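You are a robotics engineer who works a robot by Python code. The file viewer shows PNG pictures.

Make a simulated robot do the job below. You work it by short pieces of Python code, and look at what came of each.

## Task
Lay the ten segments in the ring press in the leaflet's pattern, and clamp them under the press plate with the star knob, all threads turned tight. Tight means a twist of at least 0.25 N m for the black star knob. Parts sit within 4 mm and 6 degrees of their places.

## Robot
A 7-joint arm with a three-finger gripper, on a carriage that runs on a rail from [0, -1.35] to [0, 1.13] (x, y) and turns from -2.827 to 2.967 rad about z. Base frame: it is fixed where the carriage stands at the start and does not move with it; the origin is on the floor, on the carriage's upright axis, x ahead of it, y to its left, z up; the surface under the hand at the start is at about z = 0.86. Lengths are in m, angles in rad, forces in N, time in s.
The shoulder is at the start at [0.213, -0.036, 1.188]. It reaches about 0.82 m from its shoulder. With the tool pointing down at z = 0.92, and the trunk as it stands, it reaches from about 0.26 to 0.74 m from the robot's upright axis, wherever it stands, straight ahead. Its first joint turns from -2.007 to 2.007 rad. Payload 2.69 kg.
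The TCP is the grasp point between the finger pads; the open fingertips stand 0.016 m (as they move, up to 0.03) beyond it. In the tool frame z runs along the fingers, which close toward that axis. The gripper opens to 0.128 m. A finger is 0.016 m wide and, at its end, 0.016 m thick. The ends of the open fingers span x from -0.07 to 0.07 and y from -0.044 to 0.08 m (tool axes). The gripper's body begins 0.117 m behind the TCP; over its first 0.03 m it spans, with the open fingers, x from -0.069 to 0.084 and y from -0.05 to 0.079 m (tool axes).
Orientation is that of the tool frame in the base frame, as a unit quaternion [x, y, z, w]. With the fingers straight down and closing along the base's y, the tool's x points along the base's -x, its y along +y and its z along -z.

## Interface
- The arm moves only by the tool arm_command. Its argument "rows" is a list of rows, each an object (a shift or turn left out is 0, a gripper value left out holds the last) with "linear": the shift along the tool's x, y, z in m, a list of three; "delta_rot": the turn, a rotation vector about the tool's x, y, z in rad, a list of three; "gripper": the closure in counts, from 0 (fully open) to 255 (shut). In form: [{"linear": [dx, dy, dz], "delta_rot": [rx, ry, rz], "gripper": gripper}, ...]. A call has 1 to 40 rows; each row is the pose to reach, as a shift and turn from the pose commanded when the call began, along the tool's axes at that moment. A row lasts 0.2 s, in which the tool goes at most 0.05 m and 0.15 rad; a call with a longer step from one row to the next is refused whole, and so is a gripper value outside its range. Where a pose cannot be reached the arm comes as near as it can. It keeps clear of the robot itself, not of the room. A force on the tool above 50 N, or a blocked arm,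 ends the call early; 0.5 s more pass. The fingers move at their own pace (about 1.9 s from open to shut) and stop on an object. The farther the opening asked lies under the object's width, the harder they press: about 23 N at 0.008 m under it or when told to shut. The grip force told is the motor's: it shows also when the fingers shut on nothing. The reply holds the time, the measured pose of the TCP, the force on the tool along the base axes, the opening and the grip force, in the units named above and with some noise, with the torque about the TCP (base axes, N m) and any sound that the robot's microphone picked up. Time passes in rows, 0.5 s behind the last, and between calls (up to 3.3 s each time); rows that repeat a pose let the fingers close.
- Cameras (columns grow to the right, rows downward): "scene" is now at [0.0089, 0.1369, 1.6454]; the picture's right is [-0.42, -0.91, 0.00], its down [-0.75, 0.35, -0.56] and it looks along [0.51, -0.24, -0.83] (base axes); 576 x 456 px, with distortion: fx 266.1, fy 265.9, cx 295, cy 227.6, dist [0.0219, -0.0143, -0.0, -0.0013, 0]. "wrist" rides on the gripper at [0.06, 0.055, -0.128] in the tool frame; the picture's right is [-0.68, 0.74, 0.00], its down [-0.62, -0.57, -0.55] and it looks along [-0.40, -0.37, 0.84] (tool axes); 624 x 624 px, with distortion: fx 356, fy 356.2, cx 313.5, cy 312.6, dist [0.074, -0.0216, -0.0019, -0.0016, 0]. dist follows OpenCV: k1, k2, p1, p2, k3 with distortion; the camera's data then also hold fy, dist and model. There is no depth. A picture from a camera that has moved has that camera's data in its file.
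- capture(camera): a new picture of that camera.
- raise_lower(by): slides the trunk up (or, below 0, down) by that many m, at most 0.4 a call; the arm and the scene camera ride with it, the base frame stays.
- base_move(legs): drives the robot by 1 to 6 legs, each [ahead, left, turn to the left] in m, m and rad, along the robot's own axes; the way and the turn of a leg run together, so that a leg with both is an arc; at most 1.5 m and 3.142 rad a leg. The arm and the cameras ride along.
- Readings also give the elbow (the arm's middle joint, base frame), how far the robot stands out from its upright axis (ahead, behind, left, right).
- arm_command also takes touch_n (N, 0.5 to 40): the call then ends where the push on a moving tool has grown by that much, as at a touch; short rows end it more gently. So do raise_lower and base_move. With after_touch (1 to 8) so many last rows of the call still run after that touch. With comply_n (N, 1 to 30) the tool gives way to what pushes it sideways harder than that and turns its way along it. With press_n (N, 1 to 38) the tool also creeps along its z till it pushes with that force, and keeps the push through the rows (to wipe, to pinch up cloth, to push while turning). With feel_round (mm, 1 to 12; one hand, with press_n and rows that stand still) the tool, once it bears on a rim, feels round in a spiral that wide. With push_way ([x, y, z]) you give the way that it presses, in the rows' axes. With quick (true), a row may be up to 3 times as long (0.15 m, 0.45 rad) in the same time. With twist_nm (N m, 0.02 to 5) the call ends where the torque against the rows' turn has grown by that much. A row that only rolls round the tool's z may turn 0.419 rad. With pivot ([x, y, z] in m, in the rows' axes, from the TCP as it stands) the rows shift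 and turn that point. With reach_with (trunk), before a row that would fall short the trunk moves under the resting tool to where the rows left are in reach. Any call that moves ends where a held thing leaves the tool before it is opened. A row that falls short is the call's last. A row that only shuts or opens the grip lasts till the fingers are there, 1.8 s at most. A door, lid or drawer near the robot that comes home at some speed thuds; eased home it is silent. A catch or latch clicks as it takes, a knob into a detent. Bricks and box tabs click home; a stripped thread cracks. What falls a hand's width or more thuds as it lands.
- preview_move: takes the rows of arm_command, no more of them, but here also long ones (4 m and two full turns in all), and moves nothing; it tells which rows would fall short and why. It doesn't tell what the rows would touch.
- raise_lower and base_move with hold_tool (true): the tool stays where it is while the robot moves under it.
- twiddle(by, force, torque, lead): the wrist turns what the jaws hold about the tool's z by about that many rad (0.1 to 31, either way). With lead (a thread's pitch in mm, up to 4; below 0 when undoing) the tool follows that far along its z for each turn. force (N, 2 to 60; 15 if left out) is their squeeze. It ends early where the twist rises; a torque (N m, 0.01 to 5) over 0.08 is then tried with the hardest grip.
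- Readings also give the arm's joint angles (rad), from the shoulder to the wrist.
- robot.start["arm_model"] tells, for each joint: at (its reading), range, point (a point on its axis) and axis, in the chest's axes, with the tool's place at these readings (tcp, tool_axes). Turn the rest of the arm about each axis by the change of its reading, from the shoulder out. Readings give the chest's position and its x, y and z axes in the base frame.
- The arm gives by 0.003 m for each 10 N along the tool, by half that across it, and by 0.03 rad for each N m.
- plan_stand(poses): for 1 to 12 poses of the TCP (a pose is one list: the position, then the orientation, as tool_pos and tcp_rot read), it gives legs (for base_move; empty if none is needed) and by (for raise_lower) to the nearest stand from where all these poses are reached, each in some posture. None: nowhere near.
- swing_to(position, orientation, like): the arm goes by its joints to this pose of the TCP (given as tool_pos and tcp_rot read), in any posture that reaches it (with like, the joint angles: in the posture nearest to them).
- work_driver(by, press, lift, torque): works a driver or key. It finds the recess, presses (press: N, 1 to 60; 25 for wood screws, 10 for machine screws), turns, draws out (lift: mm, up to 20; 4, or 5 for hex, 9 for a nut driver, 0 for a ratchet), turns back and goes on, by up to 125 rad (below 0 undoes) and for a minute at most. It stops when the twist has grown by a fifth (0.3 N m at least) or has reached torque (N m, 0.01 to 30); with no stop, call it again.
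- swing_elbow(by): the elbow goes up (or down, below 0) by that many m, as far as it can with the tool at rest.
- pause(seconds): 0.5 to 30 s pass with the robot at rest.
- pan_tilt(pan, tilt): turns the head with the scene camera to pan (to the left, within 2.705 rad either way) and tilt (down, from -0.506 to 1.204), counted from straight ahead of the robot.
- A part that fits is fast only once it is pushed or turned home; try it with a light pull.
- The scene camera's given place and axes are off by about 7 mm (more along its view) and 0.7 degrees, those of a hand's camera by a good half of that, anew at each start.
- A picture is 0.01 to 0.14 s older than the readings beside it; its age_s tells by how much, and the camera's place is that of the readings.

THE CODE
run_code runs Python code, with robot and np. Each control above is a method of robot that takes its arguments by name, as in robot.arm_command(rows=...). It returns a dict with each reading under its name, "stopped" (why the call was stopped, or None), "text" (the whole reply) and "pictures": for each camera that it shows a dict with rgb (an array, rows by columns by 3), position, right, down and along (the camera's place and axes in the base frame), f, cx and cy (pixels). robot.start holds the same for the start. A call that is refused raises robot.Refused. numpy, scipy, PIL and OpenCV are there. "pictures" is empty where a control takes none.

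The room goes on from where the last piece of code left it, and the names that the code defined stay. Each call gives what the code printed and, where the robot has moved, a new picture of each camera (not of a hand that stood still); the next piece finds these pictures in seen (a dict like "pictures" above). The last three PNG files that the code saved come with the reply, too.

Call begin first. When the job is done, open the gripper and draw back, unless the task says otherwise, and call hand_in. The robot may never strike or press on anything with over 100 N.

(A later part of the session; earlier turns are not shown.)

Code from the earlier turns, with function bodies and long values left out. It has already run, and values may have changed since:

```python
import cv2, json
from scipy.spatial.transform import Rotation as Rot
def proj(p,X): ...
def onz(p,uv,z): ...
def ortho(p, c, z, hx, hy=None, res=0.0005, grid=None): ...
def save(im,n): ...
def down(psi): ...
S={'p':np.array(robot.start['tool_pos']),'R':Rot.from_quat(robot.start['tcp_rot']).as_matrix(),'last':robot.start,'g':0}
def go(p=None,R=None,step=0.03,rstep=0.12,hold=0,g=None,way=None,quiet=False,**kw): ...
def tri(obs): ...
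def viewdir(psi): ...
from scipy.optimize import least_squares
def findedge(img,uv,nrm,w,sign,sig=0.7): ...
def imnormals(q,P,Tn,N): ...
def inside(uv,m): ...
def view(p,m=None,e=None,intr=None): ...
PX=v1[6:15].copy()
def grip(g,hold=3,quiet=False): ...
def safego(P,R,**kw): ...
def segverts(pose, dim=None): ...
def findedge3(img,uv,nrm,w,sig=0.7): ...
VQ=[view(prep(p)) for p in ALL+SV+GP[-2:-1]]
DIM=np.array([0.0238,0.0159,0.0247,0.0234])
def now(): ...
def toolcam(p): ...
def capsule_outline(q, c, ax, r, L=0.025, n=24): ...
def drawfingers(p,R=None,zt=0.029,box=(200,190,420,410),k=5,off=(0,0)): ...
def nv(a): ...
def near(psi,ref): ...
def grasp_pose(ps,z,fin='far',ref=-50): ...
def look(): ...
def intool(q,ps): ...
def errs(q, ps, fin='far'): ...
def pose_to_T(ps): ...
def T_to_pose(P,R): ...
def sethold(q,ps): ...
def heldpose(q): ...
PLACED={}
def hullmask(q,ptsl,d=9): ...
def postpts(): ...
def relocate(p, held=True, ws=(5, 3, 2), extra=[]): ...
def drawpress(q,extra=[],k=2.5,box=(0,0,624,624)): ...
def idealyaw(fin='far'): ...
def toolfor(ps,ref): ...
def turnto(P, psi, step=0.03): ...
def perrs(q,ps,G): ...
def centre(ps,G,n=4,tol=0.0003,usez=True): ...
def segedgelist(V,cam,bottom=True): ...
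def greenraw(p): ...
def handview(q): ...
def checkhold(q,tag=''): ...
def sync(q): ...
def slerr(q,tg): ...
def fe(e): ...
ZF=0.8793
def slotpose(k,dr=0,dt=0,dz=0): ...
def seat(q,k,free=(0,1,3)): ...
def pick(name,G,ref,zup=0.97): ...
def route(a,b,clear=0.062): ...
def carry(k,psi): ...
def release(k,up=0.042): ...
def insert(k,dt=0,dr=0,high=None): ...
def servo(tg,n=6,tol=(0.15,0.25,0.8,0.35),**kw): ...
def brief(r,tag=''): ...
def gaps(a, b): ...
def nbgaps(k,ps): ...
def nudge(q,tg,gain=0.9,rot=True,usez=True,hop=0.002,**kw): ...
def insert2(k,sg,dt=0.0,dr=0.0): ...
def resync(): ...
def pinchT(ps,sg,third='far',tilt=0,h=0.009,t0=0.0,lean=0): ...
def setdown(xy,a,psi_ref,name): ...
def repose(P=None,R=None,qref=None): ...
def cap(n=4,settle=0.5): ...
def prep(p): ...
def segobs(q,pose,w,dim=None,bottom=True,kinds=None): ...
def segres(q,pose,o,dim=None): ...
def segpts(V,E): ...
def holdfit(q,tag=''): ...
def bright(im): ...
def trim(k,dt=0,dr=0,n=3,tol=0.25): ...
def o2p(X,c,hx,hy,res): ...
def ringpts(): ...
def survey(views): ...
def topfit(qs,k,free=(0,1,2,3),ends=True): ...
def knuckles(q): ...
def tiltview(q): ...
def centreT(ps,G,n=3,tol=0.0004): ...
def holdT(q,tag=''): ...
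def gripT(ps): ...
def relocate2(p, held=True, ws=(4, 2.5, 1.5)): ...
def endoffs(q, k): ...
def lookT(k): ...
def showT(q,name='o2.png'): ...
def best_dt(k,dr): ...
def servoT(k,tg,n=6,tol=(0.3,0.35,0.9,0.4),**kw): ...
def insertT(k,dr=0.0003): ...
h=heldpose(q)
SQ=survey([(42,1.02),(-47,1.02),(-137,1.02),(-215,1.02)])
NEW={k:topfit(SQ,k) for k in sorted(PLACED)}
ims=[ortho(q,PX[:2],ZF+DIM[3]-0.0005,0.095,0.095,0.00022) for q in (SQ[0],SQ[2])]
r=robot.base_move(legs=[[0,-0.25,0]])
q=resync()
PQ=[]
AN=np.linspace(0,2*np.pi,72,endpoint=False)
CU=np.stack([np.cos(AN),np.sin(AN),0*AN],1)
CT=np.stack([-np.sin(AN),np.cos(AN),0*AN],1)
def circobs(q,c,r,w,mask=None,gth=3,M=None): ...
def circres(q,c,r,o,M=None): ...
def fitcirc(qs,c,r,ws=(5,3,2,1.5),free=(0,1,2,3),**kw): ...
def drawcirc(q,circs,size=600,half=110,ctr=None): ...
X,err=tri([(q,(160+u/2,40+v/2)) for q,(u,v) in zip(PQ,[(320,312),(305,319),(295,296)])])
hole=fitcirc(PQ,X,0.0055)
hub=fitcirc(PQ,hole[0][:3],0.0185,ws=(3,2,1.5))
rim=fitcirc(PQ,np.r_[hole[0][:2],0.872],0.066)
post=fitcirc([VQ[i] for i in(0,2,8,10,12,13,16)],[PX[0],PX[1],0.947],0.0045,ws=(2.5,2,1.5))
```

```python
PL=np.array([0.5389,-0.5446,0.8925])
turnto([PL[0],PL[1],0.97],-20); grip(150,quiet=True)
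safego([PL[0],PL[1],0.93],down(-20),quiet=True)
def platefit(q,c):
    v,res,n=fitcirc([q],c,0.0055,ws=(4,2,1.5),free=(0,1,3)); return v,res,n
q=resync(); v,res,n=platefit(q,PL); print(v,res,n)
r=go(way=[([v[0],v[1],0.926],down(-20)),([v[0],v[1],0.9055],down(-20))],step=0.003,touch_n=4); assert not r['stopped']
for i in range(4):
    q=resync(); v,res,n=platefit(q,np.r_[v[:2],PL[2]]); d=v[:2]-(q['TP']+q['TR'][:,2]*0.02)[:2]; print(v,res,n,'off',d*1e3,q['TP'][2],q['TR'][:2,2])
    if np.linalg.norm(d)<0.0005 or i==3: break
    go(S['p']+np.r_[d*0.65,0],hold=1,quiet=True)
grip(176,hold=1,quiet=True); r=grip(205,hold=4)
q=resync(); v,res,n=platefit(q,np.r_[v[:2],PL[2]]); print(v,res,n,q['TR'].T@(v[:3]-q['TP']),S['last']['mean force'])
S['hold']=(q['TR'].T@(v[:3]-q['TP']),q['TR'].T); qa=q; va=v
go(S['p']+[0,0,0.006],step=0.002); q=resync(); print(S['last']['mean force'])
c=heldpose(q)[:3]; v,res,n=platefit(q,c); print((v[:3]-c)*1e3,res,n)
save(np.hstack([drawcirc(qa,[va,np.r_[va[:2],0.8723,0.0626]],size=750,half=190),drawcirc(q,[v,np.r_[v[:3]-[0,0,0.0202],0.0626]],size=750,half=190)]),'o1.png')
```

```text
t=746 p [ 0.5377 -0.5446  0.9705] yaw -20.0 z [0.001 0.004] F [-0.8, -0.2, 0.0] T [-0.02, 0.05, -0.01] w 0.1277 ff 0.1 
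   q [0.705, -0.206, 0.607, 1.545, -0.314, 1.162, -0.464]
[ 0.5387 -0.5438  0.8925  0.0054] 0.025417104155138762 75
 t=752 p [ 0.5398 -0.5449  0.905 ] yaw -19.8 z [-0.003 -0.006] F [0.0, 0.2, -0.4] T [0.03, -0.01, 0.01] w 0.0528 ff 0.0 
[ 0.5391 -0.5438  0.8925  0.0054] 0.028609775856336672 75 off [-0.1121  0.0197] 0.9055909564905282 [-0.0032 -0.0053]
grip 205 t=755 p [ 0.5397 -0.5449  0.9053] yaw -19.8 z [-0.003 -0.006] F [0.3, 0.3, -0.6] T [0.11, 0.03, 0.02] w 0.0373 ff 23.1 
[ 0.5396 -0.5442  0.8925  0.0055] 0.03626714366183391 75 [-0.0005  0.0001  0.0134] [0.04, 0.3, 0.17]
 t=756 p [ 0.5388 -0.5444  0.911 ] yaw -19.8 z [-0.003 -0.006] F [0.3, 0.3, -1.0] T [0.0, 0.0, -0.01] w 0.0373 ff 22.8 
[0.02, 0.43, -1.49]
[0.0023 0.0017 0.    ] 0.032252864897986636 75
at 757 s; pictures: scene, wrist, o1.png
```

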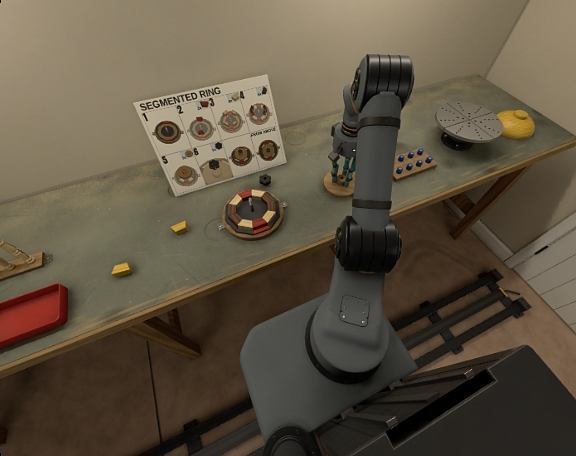

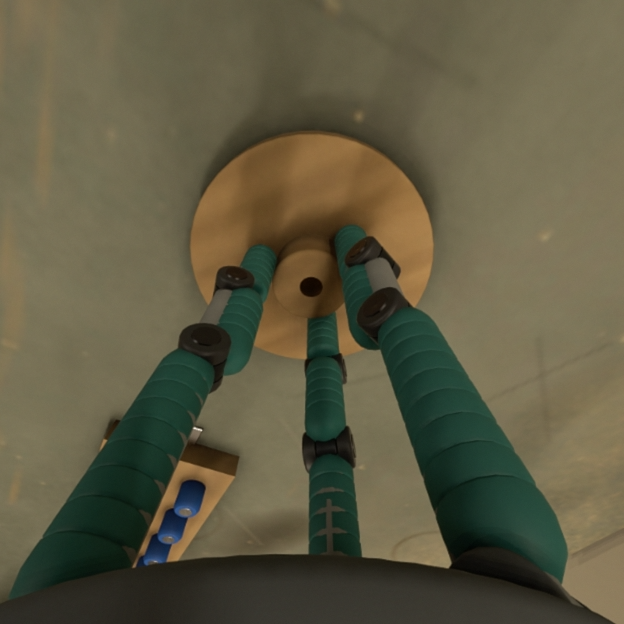

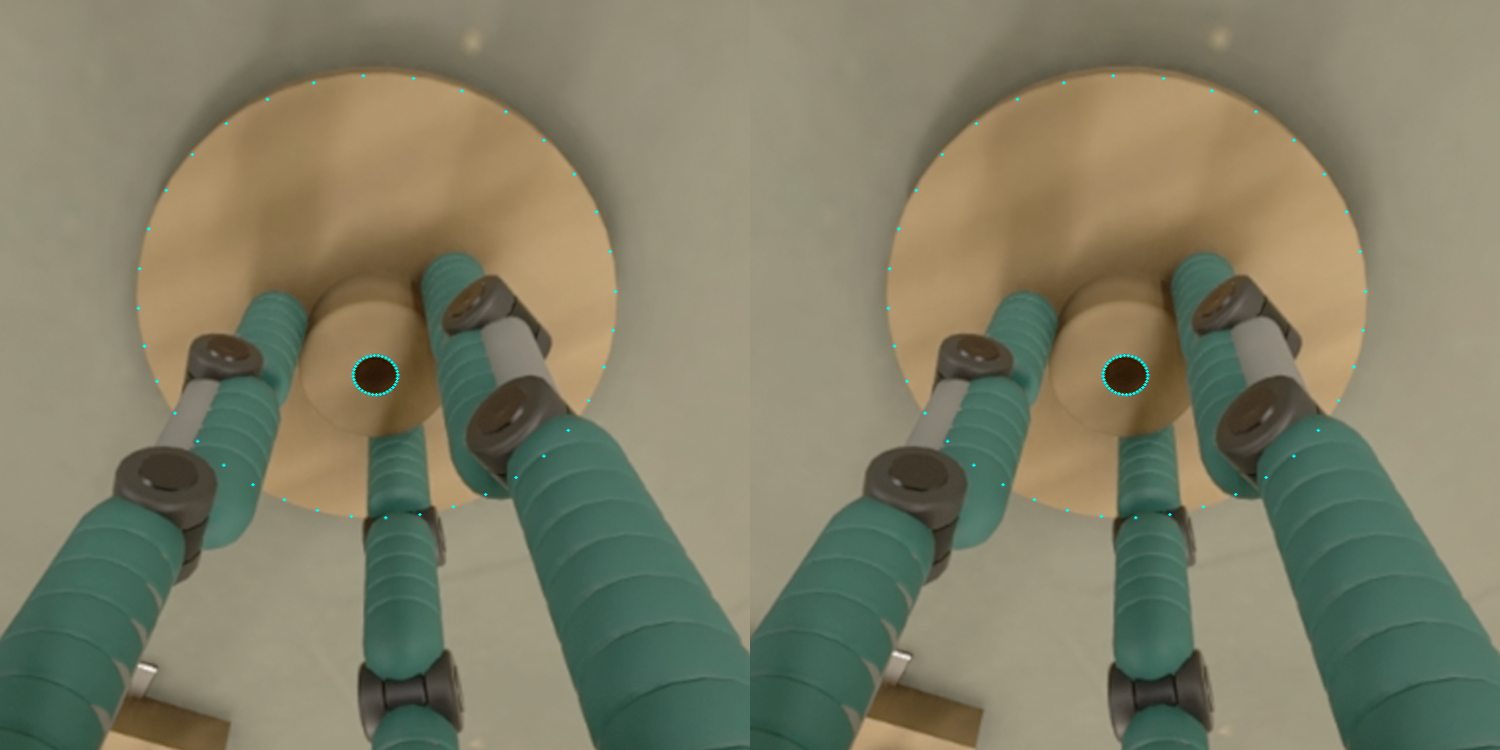

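```python
BOT=np.array([-0.00025,0.00005,0.0447])
safego([0.54,-0.42,0.915],down(-20),step=0.02,quiet=True); safego([0.54,-0.40,1.003],down(-20),step=0.02,quiet=True)
q=relocate(cap(),held=False); print((q['e']*1e3).round(1),q['pres'],q['po'][2].sum()); sync(q)
def plateocc(q): return [np.vstack([q['TP']+(CU*0.0635+[0,0,z])@q['TR'].T for z in(0.032,0.045)])]
def lookP(occ=plateocc):
    p=cap(); q=view(p); q=relocate(p,held=False,extra=occ(q)); sync(q); b=q['TP']+q['TR']@BOT
    print('  off',((b[:2]-[0.5404,-0.2100])*1e3).round(2),'z %.4f'%b[2],'tilt',q['TR'][:2,2].round(4),'res %.2f n=%d'%(q['pres'],q['po'][2].sum()),(q['e']*1e3).round(1),S['last'].get('mean force')); return q,b
POST=np.array([0.5404,-0.2100,0.9476])
safego(np.r_[POST[:2],1.003],down(-20),step=0.02)
q,b=lookP(); save(drawpress(q,k=1.8),'o1.png')
```

```text
[ 0.4 -0.6 -0.  -0.  -0.  -0.4] 0.06677913285758422 31
 t=763 p [ 0.5398 -0.2096  1.0046] yaw -19.7 z [ 0.004 -0.001] F [-0.4, 0.3, -0.8] T [0.05, -0.01, 0.0] w 0.0373 ff 23.1 
  off [-0.53  0.09] z 0.9583 tilt [ 0.003  -0.0011] res 0.07 n=56 [ 0.3  0.1  0.2  0.  -0.   0.3] [-0.13, 0.15, -1.34]
at 764 s; pictures: scene, wrist, o1.png
```

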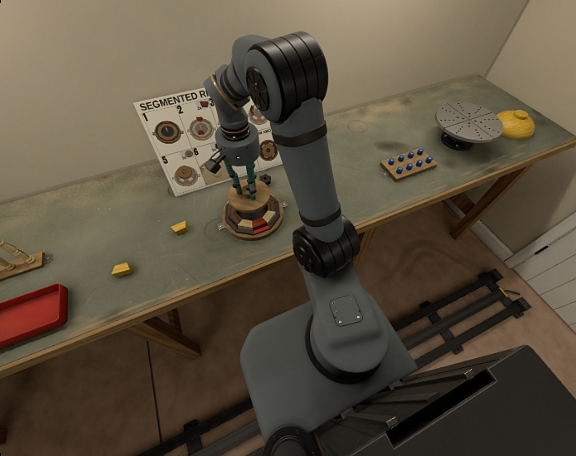

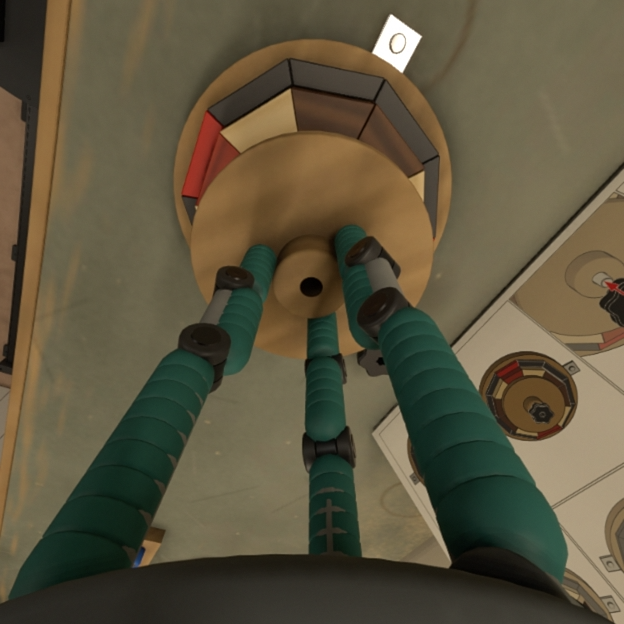

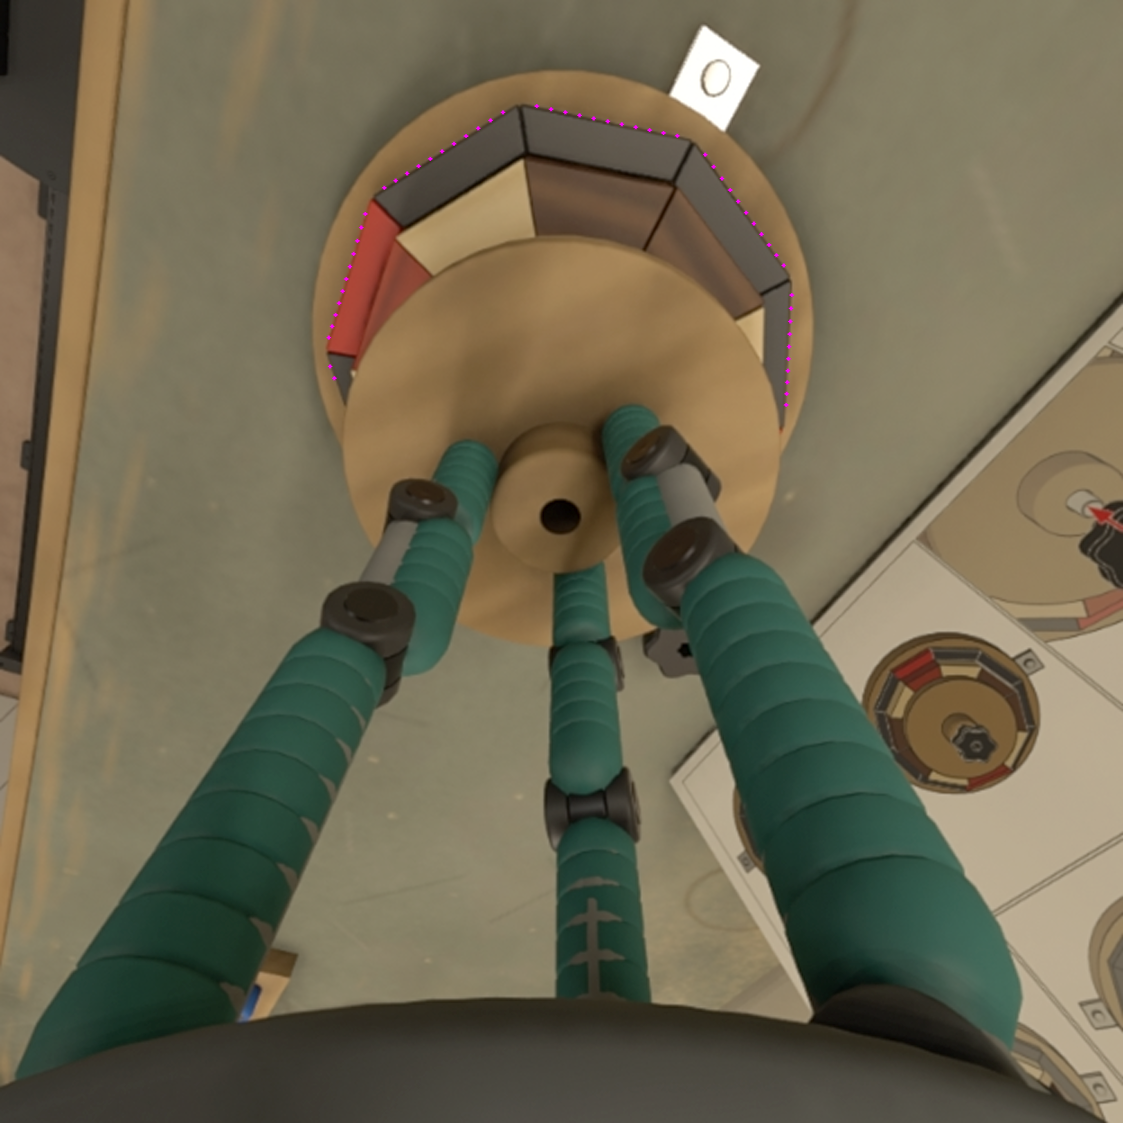

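```python
def align(look,zb,n=5,tol=0.00025,gain=0.65):
    for i in range(n+1):
        q,b=look(); d=POST[:2]-b[:2]
        if (np.linalg.norm(d)<tol and abs(b[2]-zb)<0.001) or i==n: break
        P=S['p']+np.r_[d*gain,zb-b[2]]; go(way=[(np.r_[P[:2],max(P[2]+0.002,S['p'][2])],S['R']),(P,S['R'])],step=0.004,hold=1,quiet=True)
    return q,b
q,b=align(lookP,POST[2]+0.0025)
r=go(S['p']-[0,0,0.012],step=0.001,touch_n=4); q,b=lookP()
if not r['stopped']:
    for zb in(0.925,0.910):
        r=go(S['p']+np.r_[(POST[:2]-b[:2])*0.5,zb-b[2]],step=0.0015,touch_n=5); q,b=lookP()
        if r['stopped']: break
    if not r['stopped']:
        r=go(S['p']+np.r_[(POST[:2]-b[:2])*0.5,0.899-b[2]],step=0.001,touch_n=4); q,b=lookP()
```

```text
off [-0.62  0.06] z 0.9583 tilt [ 0.0037 -0.0009] res 0.07 n=55 [ 0.  -0.   0.1  0.  -0.   0.3] [0.06, 0.11, -1.29]
  off [-0.35 -0.13] z 0.9501 tilt [ 0.0028 -0.0006] res 0.07 n=58 [-0.2 -0.2  0.1 -0.  -0.  -0.4] [0.17, -0.18, -0.69]
  off [-0.14 -0.12] z 0.9506 tilt [ 0.003  -0.0008] res 0.06 n=58 [-0.1 -0.1  0.2 -0.  -0.  -0.1] [0.07, 0.42, -1.3]
 t=770 p [ 0.5406 -0.211   0.9822] yaw -19.7 z [ 0.002 -0.   ] F [-0.4, 0.1, -1.8] T [-0.02, 0.03, 0.02] w 0.0373 ff 23.0 
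  off [ 0.43 -0.  ] z 0.9383 tilt [ 0.0024 -0.001 ] res 0.06 n=59 [ 0.   0.2  0.3  0.  -0.   0.1] [-0.39, -0.15, -1.16]
 t=772 p [ 0.5391 -0.2106  0.969 ] yaw -19.7 z [ 0.004 -0.001] F [-2.1, -0.7, -0.7] T [0.02, 0.01, -0.02] w 0.0373 ff 22.9 
  off [ 0.4  -0.22] z 0.9249 tilt [ 0.003  -0.0007] res 0.06 n=64 [ 0.2  0.1  0.4 -0.  -0.  -0. ] [-0.6, -0.08, -1.73]
 t=775 p [ 0.5388 -0.2099  0.9549] yaw -19.7 z [ 0.004 -0.001] F [0.3, 0.0, -1.3] T [0.02, -0.01, -0.02] w 0.0373 ff 23.2 
  off [-0.04  0.19] z 0.9100 tilt [ 0.0031 -0.0007] res 0.07 n=67 [ 0.3 -0.1 -0.2  0.1 -0.1 -0.1] [0.39, -0.15, -0.79]
!! t=778 p [ 0.5404 -0.2103  0.9467] yaw -19.7 z [ 0.002 -0.   ] F [-0.1, -0.2, -0.3] T [-0.01, 0.06, 0.05] w 0.0373 ff 22.7 STOP: stopped in row 10: the force on the tool changed by as much as was asked; t
  off [ 0.18 -0.04] z 0.9028 tilt [ 0.0021 -0.0009] res 0.07 n=67 [-0.4 -0.2  0.1  0.1 -0.1  0.3] [0.21, 0.03, 0.42]
at 779 s; pictures: scene, wrist
```

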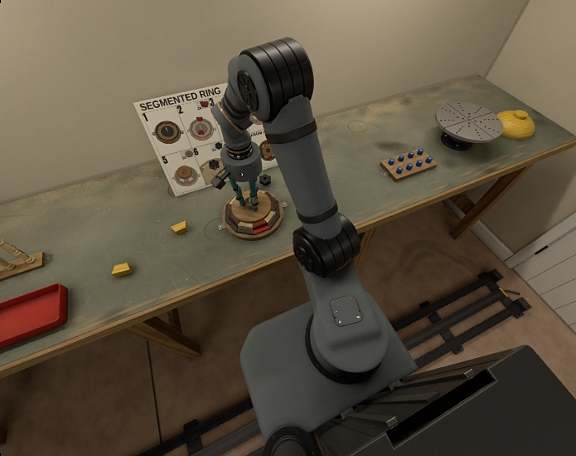

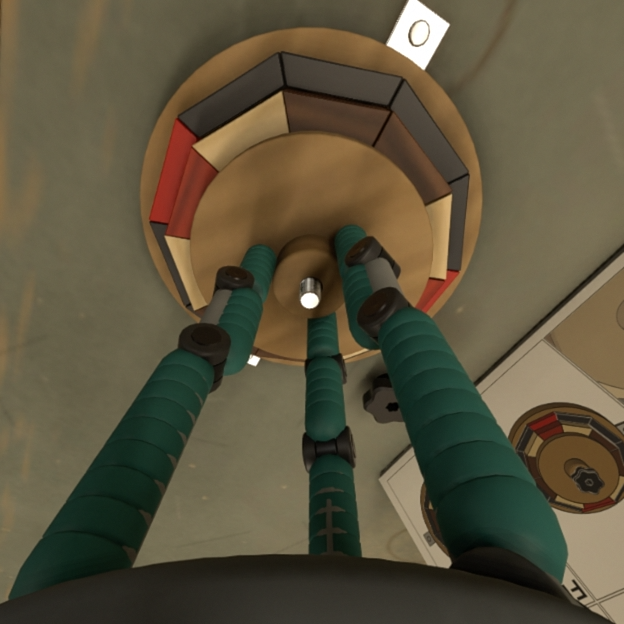

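```python
grip(150,hold=2)
r=go(S['p']+[0,0,0.06],step=0.01,touch_n=5); assert not r['stopped']
grip(60,quiet=True)
q=relocate(cap(),held=False); sync(q)
print('hub',fitcirc([q],[0.5404,-0.21,0.9343],0.0185,ws=(3,2),free=(0,1,3)))
KQ=[]; S['psi']=-20
for psi,z,off in((-20,0.985,-0.01),(42,0.985,-0.02),(-110,0.99,0.02),(-180,0.99,0.02)):
    c=np.array([0.655,-0.29])+off*viewdir(psi); go([*S['p'][:2],1.0],quiet=True); turnto([*c,1.0],psi); go([*c,z],quiet=True); KQ.append(resync())
def crop(q,X,half=60,size=450):
    c=proj(q,np.array(X)); k=size/(2*half); M=np.array([[k,0,size/2-k*c[0]],[0,k,size/2-k*c[1]]]); return bright(cv2.warpAffine(q['rgb'],M,(size,size),flags=cv2.INTER_CUBIC))
save(np.hstack([crop(q,[0.655,-0.29,0.885]) for q in KQ]),'o1.png')
```

```text
grip 150 t=780 p [ 0.5404 -0.2103  0.9467] yaw -19.7 z [ 0.002 -0.   ] F [0.9, -0.4, -0.5] T [0.0, -0.04, 0.02] w 0.053 ff 0.0 
 t=783 p [ 0.5396 -0.2118  1.0083] yaw -19.7 z [ 0.002 -0.   ] F [-0.4, -1.4, -0.6] T [0.01, 0.0, 0.02] w 0.053 ff 0.1 
hub (array([ 0.5405, -0.2094,  0.9343,  0.0184]), np.float64(0.13402154065967764), 72)
 t=787 p [ 0.6502 -0.2814  0.9993] yaw -20.1 z [-0.002 -0.002] F [-0.2, 0.0, 0.3] T [-0.02, -0.03, -0.02] w 0.0979 ff 0.2 
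   q [0.218, -0.218, 0.679, 1.272, -0.403, 1.41, -0.049]
 t=791 p [ 0.6331 -0.2901  0.9987] yaw 42.2 z [0.003 0.003] F [0.5, -0.2, 0.2] T [0.0, 0.02, 0.02] w 0.0979 ff 0.0 
   q [0.337, -0.361, 0.632, 1.36, -0.379, 1.353, -1.096]
 t=798 p [ 0.6365 -0.3005  1.0001] yaw -110.1 z [-0.008  0.004] F [0.0, -0.2, -1.0] T [-0.02, 0.01, 0.0] w 0.0979 ff 0.2 
   q [0.091, -0.002, 0.628, 1.367, -0.384, 1.363, 1.445]
 t=802 p [ 0.6384 -0.2775  1.0002] yaw 179.5 z [ 0.002 -0.004] F [-0.1, 0.3, -0.4] T [0.01, 0.0, -0.02] w 0.0979 ff 0.0 
   q [-0.115, 0.222, 0.632, 1.358, -0.387, 1.36, 2.66]
at 804 s; pictures: scene, wrist, o1.png
```

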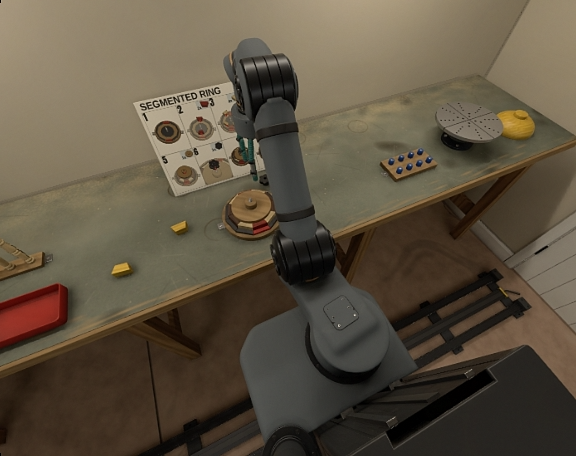

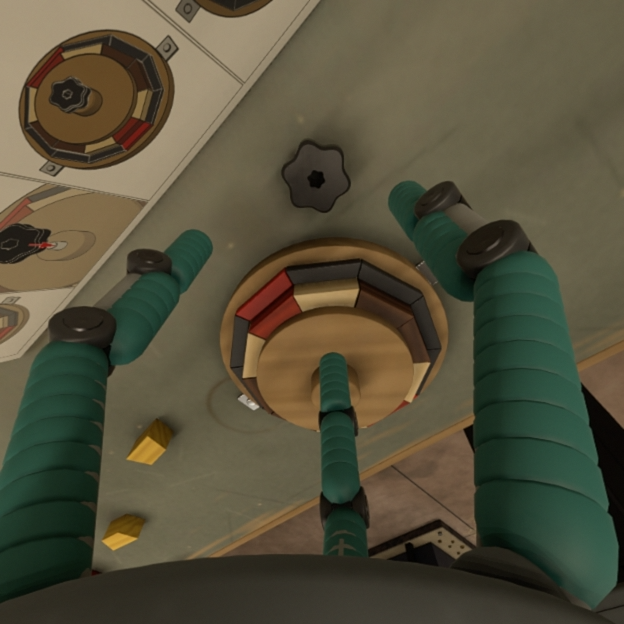

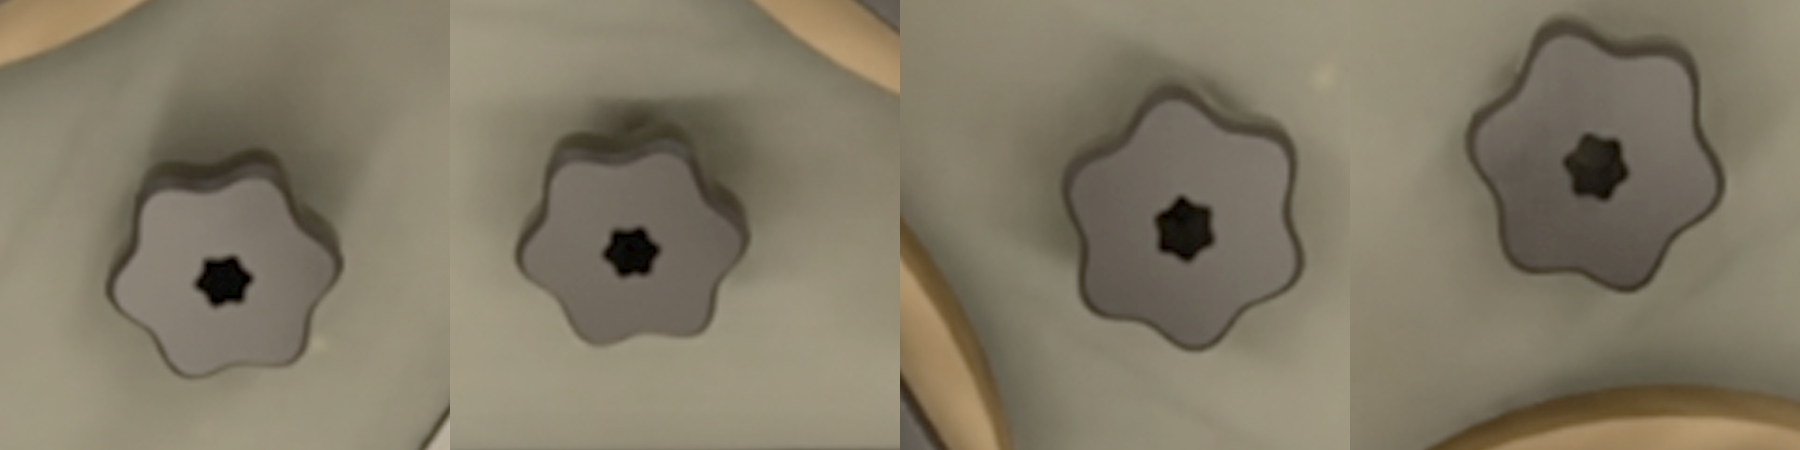

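```python
def darkcent(q,X,rad=16):
    c=proj(q,np.array(X)); g=cv2.GaussianBlur(q['fl'].mean(2),(0,0),0.6)
    for it in range(3):
        yy,xx=np.mgrid[:624,:624]; m=(xx-c[0])**2+(yy-c[1])**2<rad**2; lo=np.percentile(g[m],8); hi=np.percentile(g[m],75); w=np.clip((hi*0.5+lo*0.5-g)/(0.2*(hi-lo))+0.5,0,1)*m
        c=np.array([(w*xx).sum(),(w*yy).sum()])/w.sum()
    return c
X0=tri([(q,proj(q,np.array([0.655,-0.29,0.885]))+(np.array(u)-225)/3.75) for q,u in zip(KQ,[(223,280),(181,252),(284,229),(245,167)])])[0]
KX,err=tri([(q,darkcent(q,X0,14)) for q in KQ]); print(KX,err)
def starpts(v):
    th=AN; r=v[4]+v[5]*np.cos(6*(th-v[3])); dr=-6*v[5]*np.sin(6*(th-v[3])); P=v[:3]+r[:,None]*CU; T=dr[:,None]*CU+r[:,None]*CT; T/=np.linalg.norm(T,axis=1,keepdims=True); return P,T,np.cross(T,[0,0,1.])
def fitstar(qs,v,free=(0,1,2,3,4,5),ws=(3,2,1.5),mask=None):
    v=np.array(v,float); fr=list(free)
    for w in ws:
        ob=[]
        for q in qs:
            P,T,N=starpts(v); uv,n=imnormals(q,P,T,N); d,g=findedge(q['fl'].mean(2),uv,n,w,np.ones(len(uv))); away=((q['position']-P)*N).sum(1)<0
            ob.append((uv+d[:,None]*n,n,(g>2)&away&inside(uv,q['gm'] if mask is None else mask)))
        def f(x):
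            u=v.copy(); u[fr]=x; return np.concatenate([((proj(q,starpts(u)[0])-uv)*n).sum(1)[ok] for q,(uv,n,ok) in zip(qs,ob)]+[(x-v[fr])*10])
        s=least_squares(f,v[fr],loss='soft_l1',f_scale=0.4,x_scale=1e-3); v[fr]=s.x
    return v,np.median(abs(s.fun)),len(s.fun)
best=min((fitstar(KQ,np.r_[KX-[0,0,0.001],np.radians(a),0.0195,0.0018],free=(3,4,5),ws=(3,2)) for a in(0,15,30,45)),key=lambda t:t[1]); print(best,np.degrees(best[0][3]))
KV=best[0]
ims=[]
for q in [KQ[0],KQ[2],VQ[11],VQ[13]]:
    c=proj(q,KX-[0,0,0.008]); half=40 if q is KQ[0] or q is KQ[2] else 25; k=450/(2*half); M=np.array([[k,0,225-k*c[0]],[0,k,225-k*c[1]]]); im=bright(cv2.warpAffine(q['rgb'],M,(450,450),flags=cv2.INTER_CUBIC))
    for u in proj(q,starpts(KV)[0])*k+M[:,2]: cv2.circle(im,tuple(np.round(u*16).astype(int).tolist()),16,(0,255,255),-1,cv2.LINE_AA,4)
    for u in proj(q,np.r_[KX[:2],0.861]+0.011*CU[::3])*k+M[:,2]: cv2.circle(im,tuple(np.round(u*16).astype(int).tolist()),16,(255,0,255),-1,cv2.LINE_AA,4)
    for u in proj(q,starpts(KV)[0][::2]-[0,0,0.012])*k+M[:,2]: cv2.circle(im,tuple(np.round(u*16).astype(int).tolist()),16,(255,255,0),-1,cv2.LINE_AA,4)
    ims.append(im)
save(np.hstack(ims),'o1.png')
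```

```text
[ 0.6596 -0.2991  0.8867] [[0.3, -0.2], [-0.9, -0.0], [-0.2, -0.2], [-0.1, 0.5]]
(array([ 0.6596, -0.2991,  0.8857,  0.6234,  0.0207,  0.002 ]), np.float64(0.40589929521732576), 168) 35.71610250619208
at 804 s; pictures: o1.png
```

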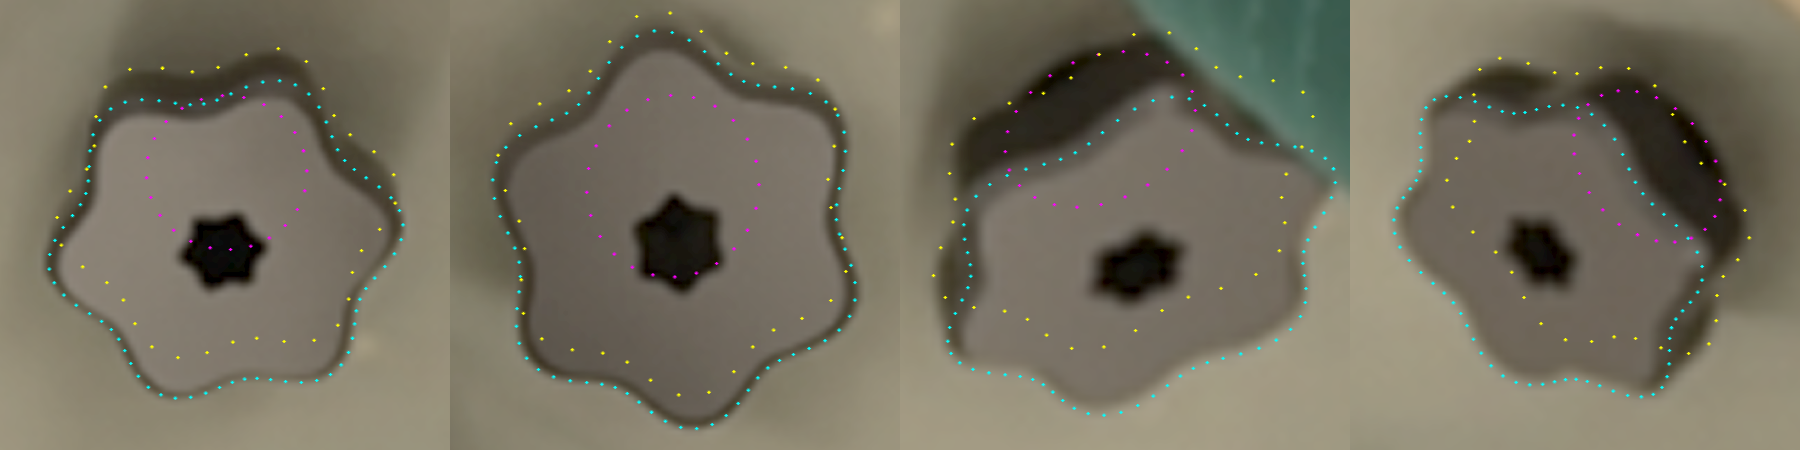

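```python
go([*S['p'][:2],1.0],quiet=True)
turnto([KX[0],KX[1],1.0],-40); turnto([KX[0],KX[1],0.99],95.7)
grip(146,quiet=True)
safego([KX[0],KX[1],0.928],down(95.7),step=0.02,quiet=True)
def knobfit(q,z,c0,phi):
    uv=darkcent(q,np.r_[c0[:2],z],int(0.0085*356/np.linalg.norm(q['position']-np.r_[c0[:2],z]))); c=onz(q,uv,z)[0]
    v,res,n=fitstar([q],np.r_[c[:2],z-0.001,phi,KV[4],KV[5]],free=(0,1,3),ws=(3,2),mask=q['gm']|(knuckles(q)>0)); return c,v,res,n
q=resync(); c,v,res,n=knobfit(q,KX[2],KX,KV[3]); print(c,v[:2],np.degrees(v[3]),res,n)
r=go(way=[([c[0],c[1],0.922],down(95.7)),([c[0],c[1],0.901],down(95.7))],step=0.003,touch_n=3); assert not r['stopped']
for i in range(4):
    q=resync(); c,v,res,n=knobfit(q,KX[2],c,KV[3]); d=c[:2]-(q['TP']+q['TR'][:,2]*0.02)[:2]; print(c,v[:2],np.degrees(v[3]).round(1),round(res,2),n,'off',d*1e3,q['TP'][2],q['TR'][:2,2])
    if np.linalg.norm(d)<0.0005 or i==3: break
    go(S['p']+np.r_[d*0.65,0],hold=1,quiet=True)
qa=q
grip(172,hold=1,quiet=True); r=grip(205,hold=4)
q=resync(); c,v,res,n=knobfit(q,KX[2],c,KV[3]); KT=q['TR'].T@(c-q['TP']); print(c,KT,S['last']['mean force'],q['TP'])
go(S['p']+[0,0,0.006],step=0.002); q2=resync()
cc=q2['TP']+q2['TR']@KT; print(darkcent(q,c,18),darkcent(q2,cc,18))
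save(np.hstack([crop(qa,c,90,600),crop(q,c,90,600),crop(q2,cc,90,600)]),'o1.png')
```

```text
t=809 p [ 0.6585 -0.2993  1.0016] yaw -40.1 z [0.001 0.002] F [0.6, -0.1, -0.3] T [0.0, -0.01, -0.01] w 0.0979 ff 0.1 
   q [0.197, -0.152, 0.712, 1.203, -0.415, 1.457, 0.232]
 t=814 p [ 0.6583 -0.2984  0.9904] yaw 95.8 z [-0.     0.003] F [-0.1, 0.2, -0.1] T [0.0, -0.03, 0.01] w 0.0979 ff 0.0 
   q [0.379, -0.393, 0.752, 1.169, -0.412, 1.445, -2.073]
[ 0.6597 -0.2996  0.8867] [ 0.6591 -0.2996] 35.29848628851934 0.17684161023940598 43
 t=819 p [ 0.6606 -0.2996  0.9012] yaw 95.8 z [-0.     0.003] F [0.3, -0.6, -0.4] T [-0.01, -0.01, -0.01] w 0.0553 ff 0.0 
[ 0.66   -0.2998  0.8867] [ 0.6586 -0.3002] 35.4 0.18 35 off [0.3774 0.2161] 0.9015685534301853 [0.0004 0.0031]
grip 205 t=822 p [ 0.6604 -0.2997  0.9013] yaw 95.8 z [-0.     0.003] F [-0.6, -0.7, 0.1] T [0.02, 0.01, 0.04] w 0.0434 ff 21.1 
[ 0.661  -0.2997  0.8867] [-0.0002 -0.0014  0.0149] [-0.36, 0.25, -0.69] [ 0.6596 -0.3001  0.9016]
 t=823 p [ 0.6587 -0.2999  0.9064] yaw 95.8 z [-0.     0.003] F [-0.1, -0.6, -0.6] T [0.0, -0.02, 0.02] w 0.0434 ff 21.4 
[307.7591 287.4019] [307.524  287.5976]
at 824 s; pictures: scene, wrist, o1.png
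```

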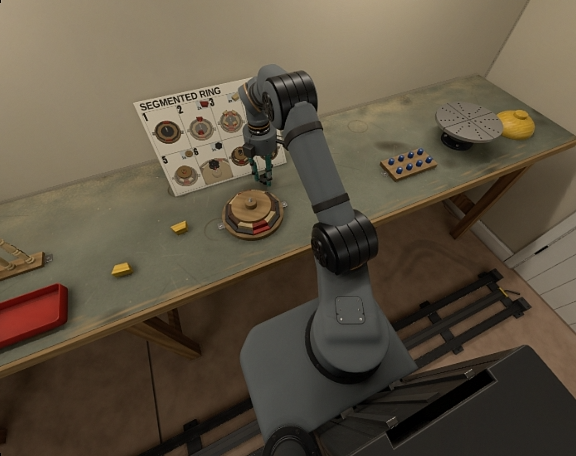

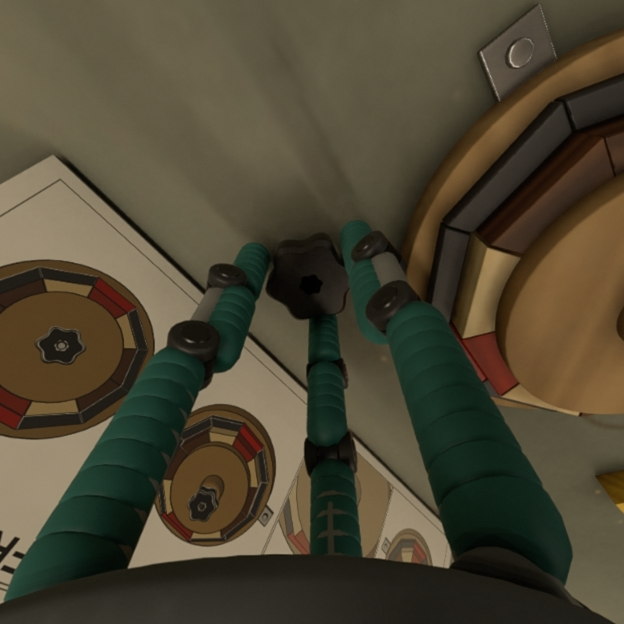

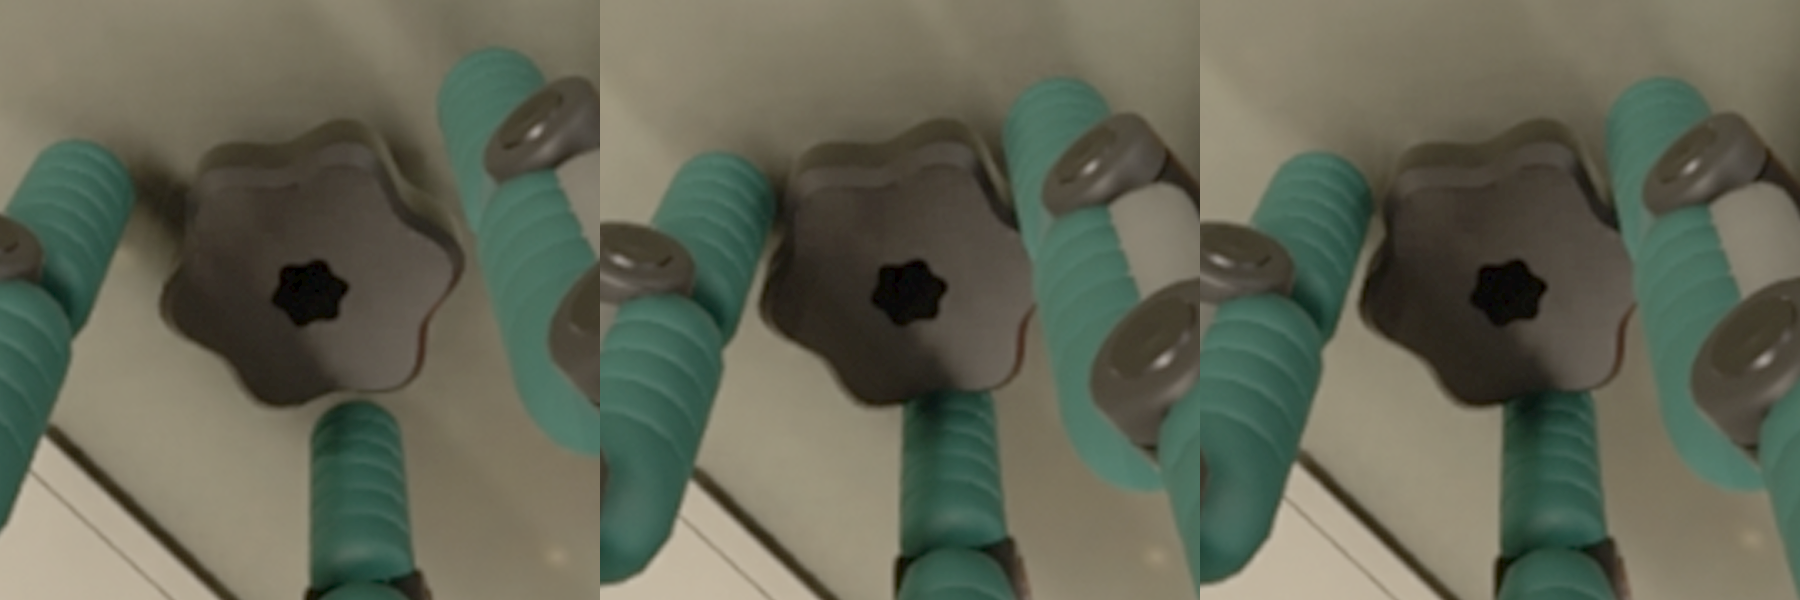

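```python
def fithole(q,c,phi,free=(0,1,3,4,5),r=(0.0048,0.0005)):
    v=np.r_[c,phi,r]; fr=list(free); img=np.sqrt(q['fl'].mean(2)+3)*12
    for w in(3.5,2.5,1.5):
        P,T,N=starpts(v); uv,n=imnormals(q,P,T,N); d,g=findedge(img,uv,n,w,np.ones(len(uv))); ok=g>2; uv=uv+d[:,None]*n
        def f(x):
            u=v.copy(); u[fr]=x; return np.r_[((proj(q,starpts(u)[0])-uv)*n).sum(1)[ok],(x-v[fr])*10]
        s=least_squares(f,v[fr],loss='soft_l1',f_scale=0.4,x_scale=1e-3); v[fr]=s.x
    return v,np.median(abs(s.fun)),ok.sum()
go(S['p']+[0,0,0.03],step=0.01,quiet=True); q3=resync()
for qq in(qa,q,q2,q3):
    c0=qq['TP']+qq['TR']@[0,0,0.0149]; v,res,n=fithole(qq,c0,KV[3]); print((qq['TR'].T@(v[:3]-qq['TP'])*1e3).round(2),np.degrees(v[3]).round(1),v[4:]*1e3,res,n)
c=proj(q3,v[:3]); k=6; M=np.array([[k,0,400-k*c[0]],[0,k,400-k*c[1]]]); im=bright(cv2.warpAffine(q3['rgb'],M,(800,800),flags=cv2.INTER_CUBIC))
for vv in(v,np.r_[v[:2],v[2]-0.001,v[3],KV[4:]]):
    for u in proj(q3,starpts(vv)[0])*k+M[:,2]: cv2.circle(im,tuple(np.round(u*16).astype(int).tolist()),16,(0,255,255),-1,cv2.LINE_AA,4)
save(im,'o1.png')
```

```text
[-0.3   0.32 14.9 ] 35.7 [5.2224 0.4528] 0.04286509425256144 72
[-0.16  0.31 14.9 ] 36.4 [5.2302 0.4343] 0.039386577772963165 72
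[-0.11  0.23 14.9 ] 36.4 [5.2488 0.4386] 0.05110293503839241 72
[-0.13  0.23 14.9 ] 36.2 [5.2445 0.4359] 0.04132946030340419 72
at 825 s; pictures: scene, wrist, o1.png
```

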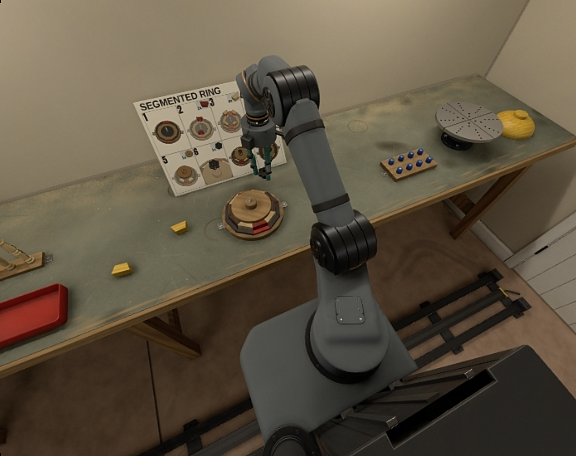

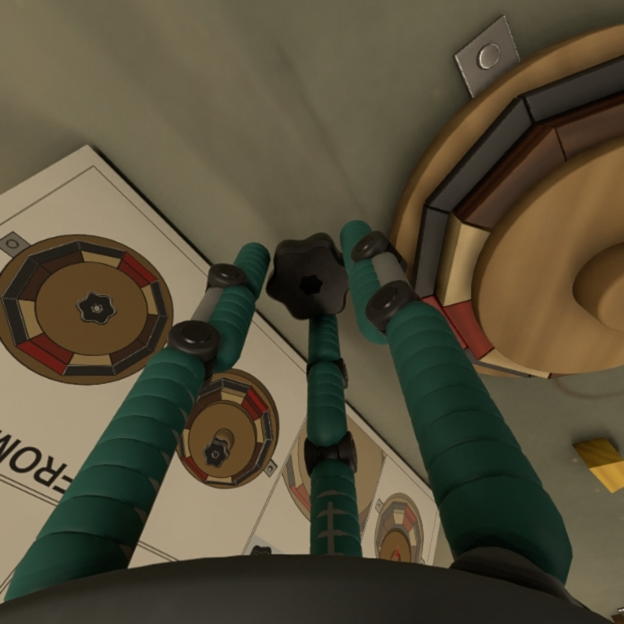

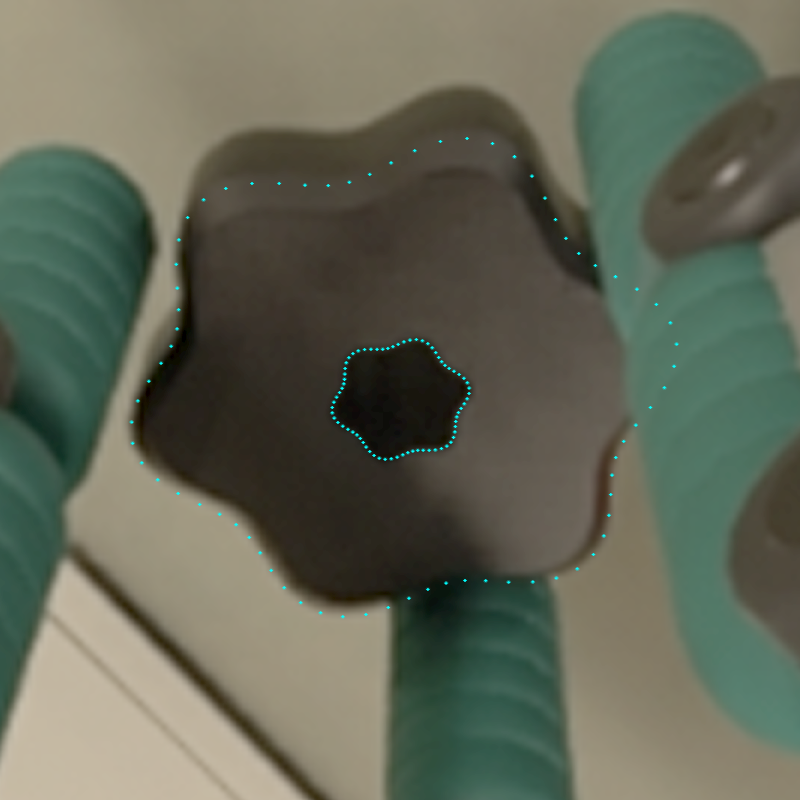

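```python
BOT=np.array([-0.0001,0.00015,0.0407])
def knobocc(q): return [np.vstack([q['TP']+(CU*0.024+[0,0,z])@q['TR'].T for z in(0.014,0.041)]),np.vstack([np.r_[POST[:2],z]+CU*0.0635 for z in(0.9025,0.9145)])]
lookK=lambda: lookP(knobocc)
safego([0.655,-0.295,0.998],down(95.7),step=0.02,quiet=True); q=resync(); safego(np.r_[POST[:2],0.998],down(95.7),step=0.02)
q,b=align(lookK,POST[2]+0.0025,n=6)
r=go(S['p']-[0,0,0.012],step=0.0007,touch_n=3); q,b=lookK(); print(S['last']['text'])
save(drawpress(q,k=2.4,box=(110,20,510,420)),'o1.png')
```

```text
t=829 p [ 0.5405 -0.2091  0.9968] yaw 95.5 z [ 0.    -0.003] F [-0.2, -0.5, 0.3] T [0.01, -0.01, 0.02] w 0.0434 ff 21.1 
  off [1.18 0.44] z 0.9564 tilt [-0.0009 -0.0018] res 0.13 n=73 [0.2 0.1 0.  0.2 0.  0.4] [-0.43, 0.4, -0.59]
  off [0.44 0.69] z 0.9516 tilt [-0.0013 -0.0022] res 0.13 n=73 [ 0.3 -0.2  0.5  0.2  0.   0.9] [0.23, -0.15, -0.6]
  off [ 0.14 -0.55] z 0.9498 tilt [-0.0009 -0.0019] res 0.15 n=70 [ 0.8 -0.5  0.2  0.2  0.   0.6] [-0.13, -0.21, -0.6]
  off [ 0.03 -0.58] z 0.9501 tilt [-0.0009 -0.0017] res 0.16 n=69 [ 0.8 -0.6  0.1  0.2  0.   0.5] [-0.57, -0.05, -0.68]
  off [-0.45  0.68] z 0.9499 tilt [-0.0007 -0.0017] res 0.15 n=72 [ 0.5 -0.2 -0.1  0.2  0.  -0.2] [0.16, 0.02, -0.36]
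  off [0.14 0.2 ] z 0.9502 tilt [-0.0002 -0.0014] res 0.12 n=72 [-0.1 -0.6 -0.1  0.2  0.   0.7] [0.23, 0.2, -0.03]
!! t=839 p [ 0.5404 -0.2109  0.9816] yaw 95.4 z [-0.001 -0.001] F [-1.1, -0.6, 0.4] T [0.01, 0.04, 0.01] w 0.0434 ff 21.7 STOP: stopped in row 16: the force on the tool changed by as much as was asked; t
  off [-0.04 -0.39] z 0.9408 tilt [-0.002  -0.0025] res 0.14 n=68 [0.2 0.2 0.3 0.2 0.  0.4] [-1.02, -1.46, 0.26]
t: 839.8
tool_pos: [0.5404, -0.2109, 0.9816]
tcp_rot: [0.74, -0.673, 0.0, 0.001]
wrist_force: [-1.2, -0.8, 0.2]
mean force: [-1.02, -1.46, 0.26]
torque: [-0.03, 0.02, 0.0]
grip_width: 0.0434
finger_force: 21.6
joint angles: [0.468, -0.78, 0.435, 1.803, -0.288, 1.061, -1.634]
elbow: [0.3456, -0.273, 1.3812]
trunk travel left (down, up): [-0.749, 0.241]
robot x, y, heading: [-0.001, -0.249, 0.001]
stands out: [0.594, 0.218, 1.589, 1.311]
chest position: [0.0001, -0.2485, 1.1325]
chest axes: [[1.0, 0.0014, 0.0002], [-0.0014, 1.0, 0.0003], [-0.0002, -0.0003, 1.0]]
head pan, tilt: [-0.433, 0.974]
at 840 s; pictures: scene, wrist, o1.png
```

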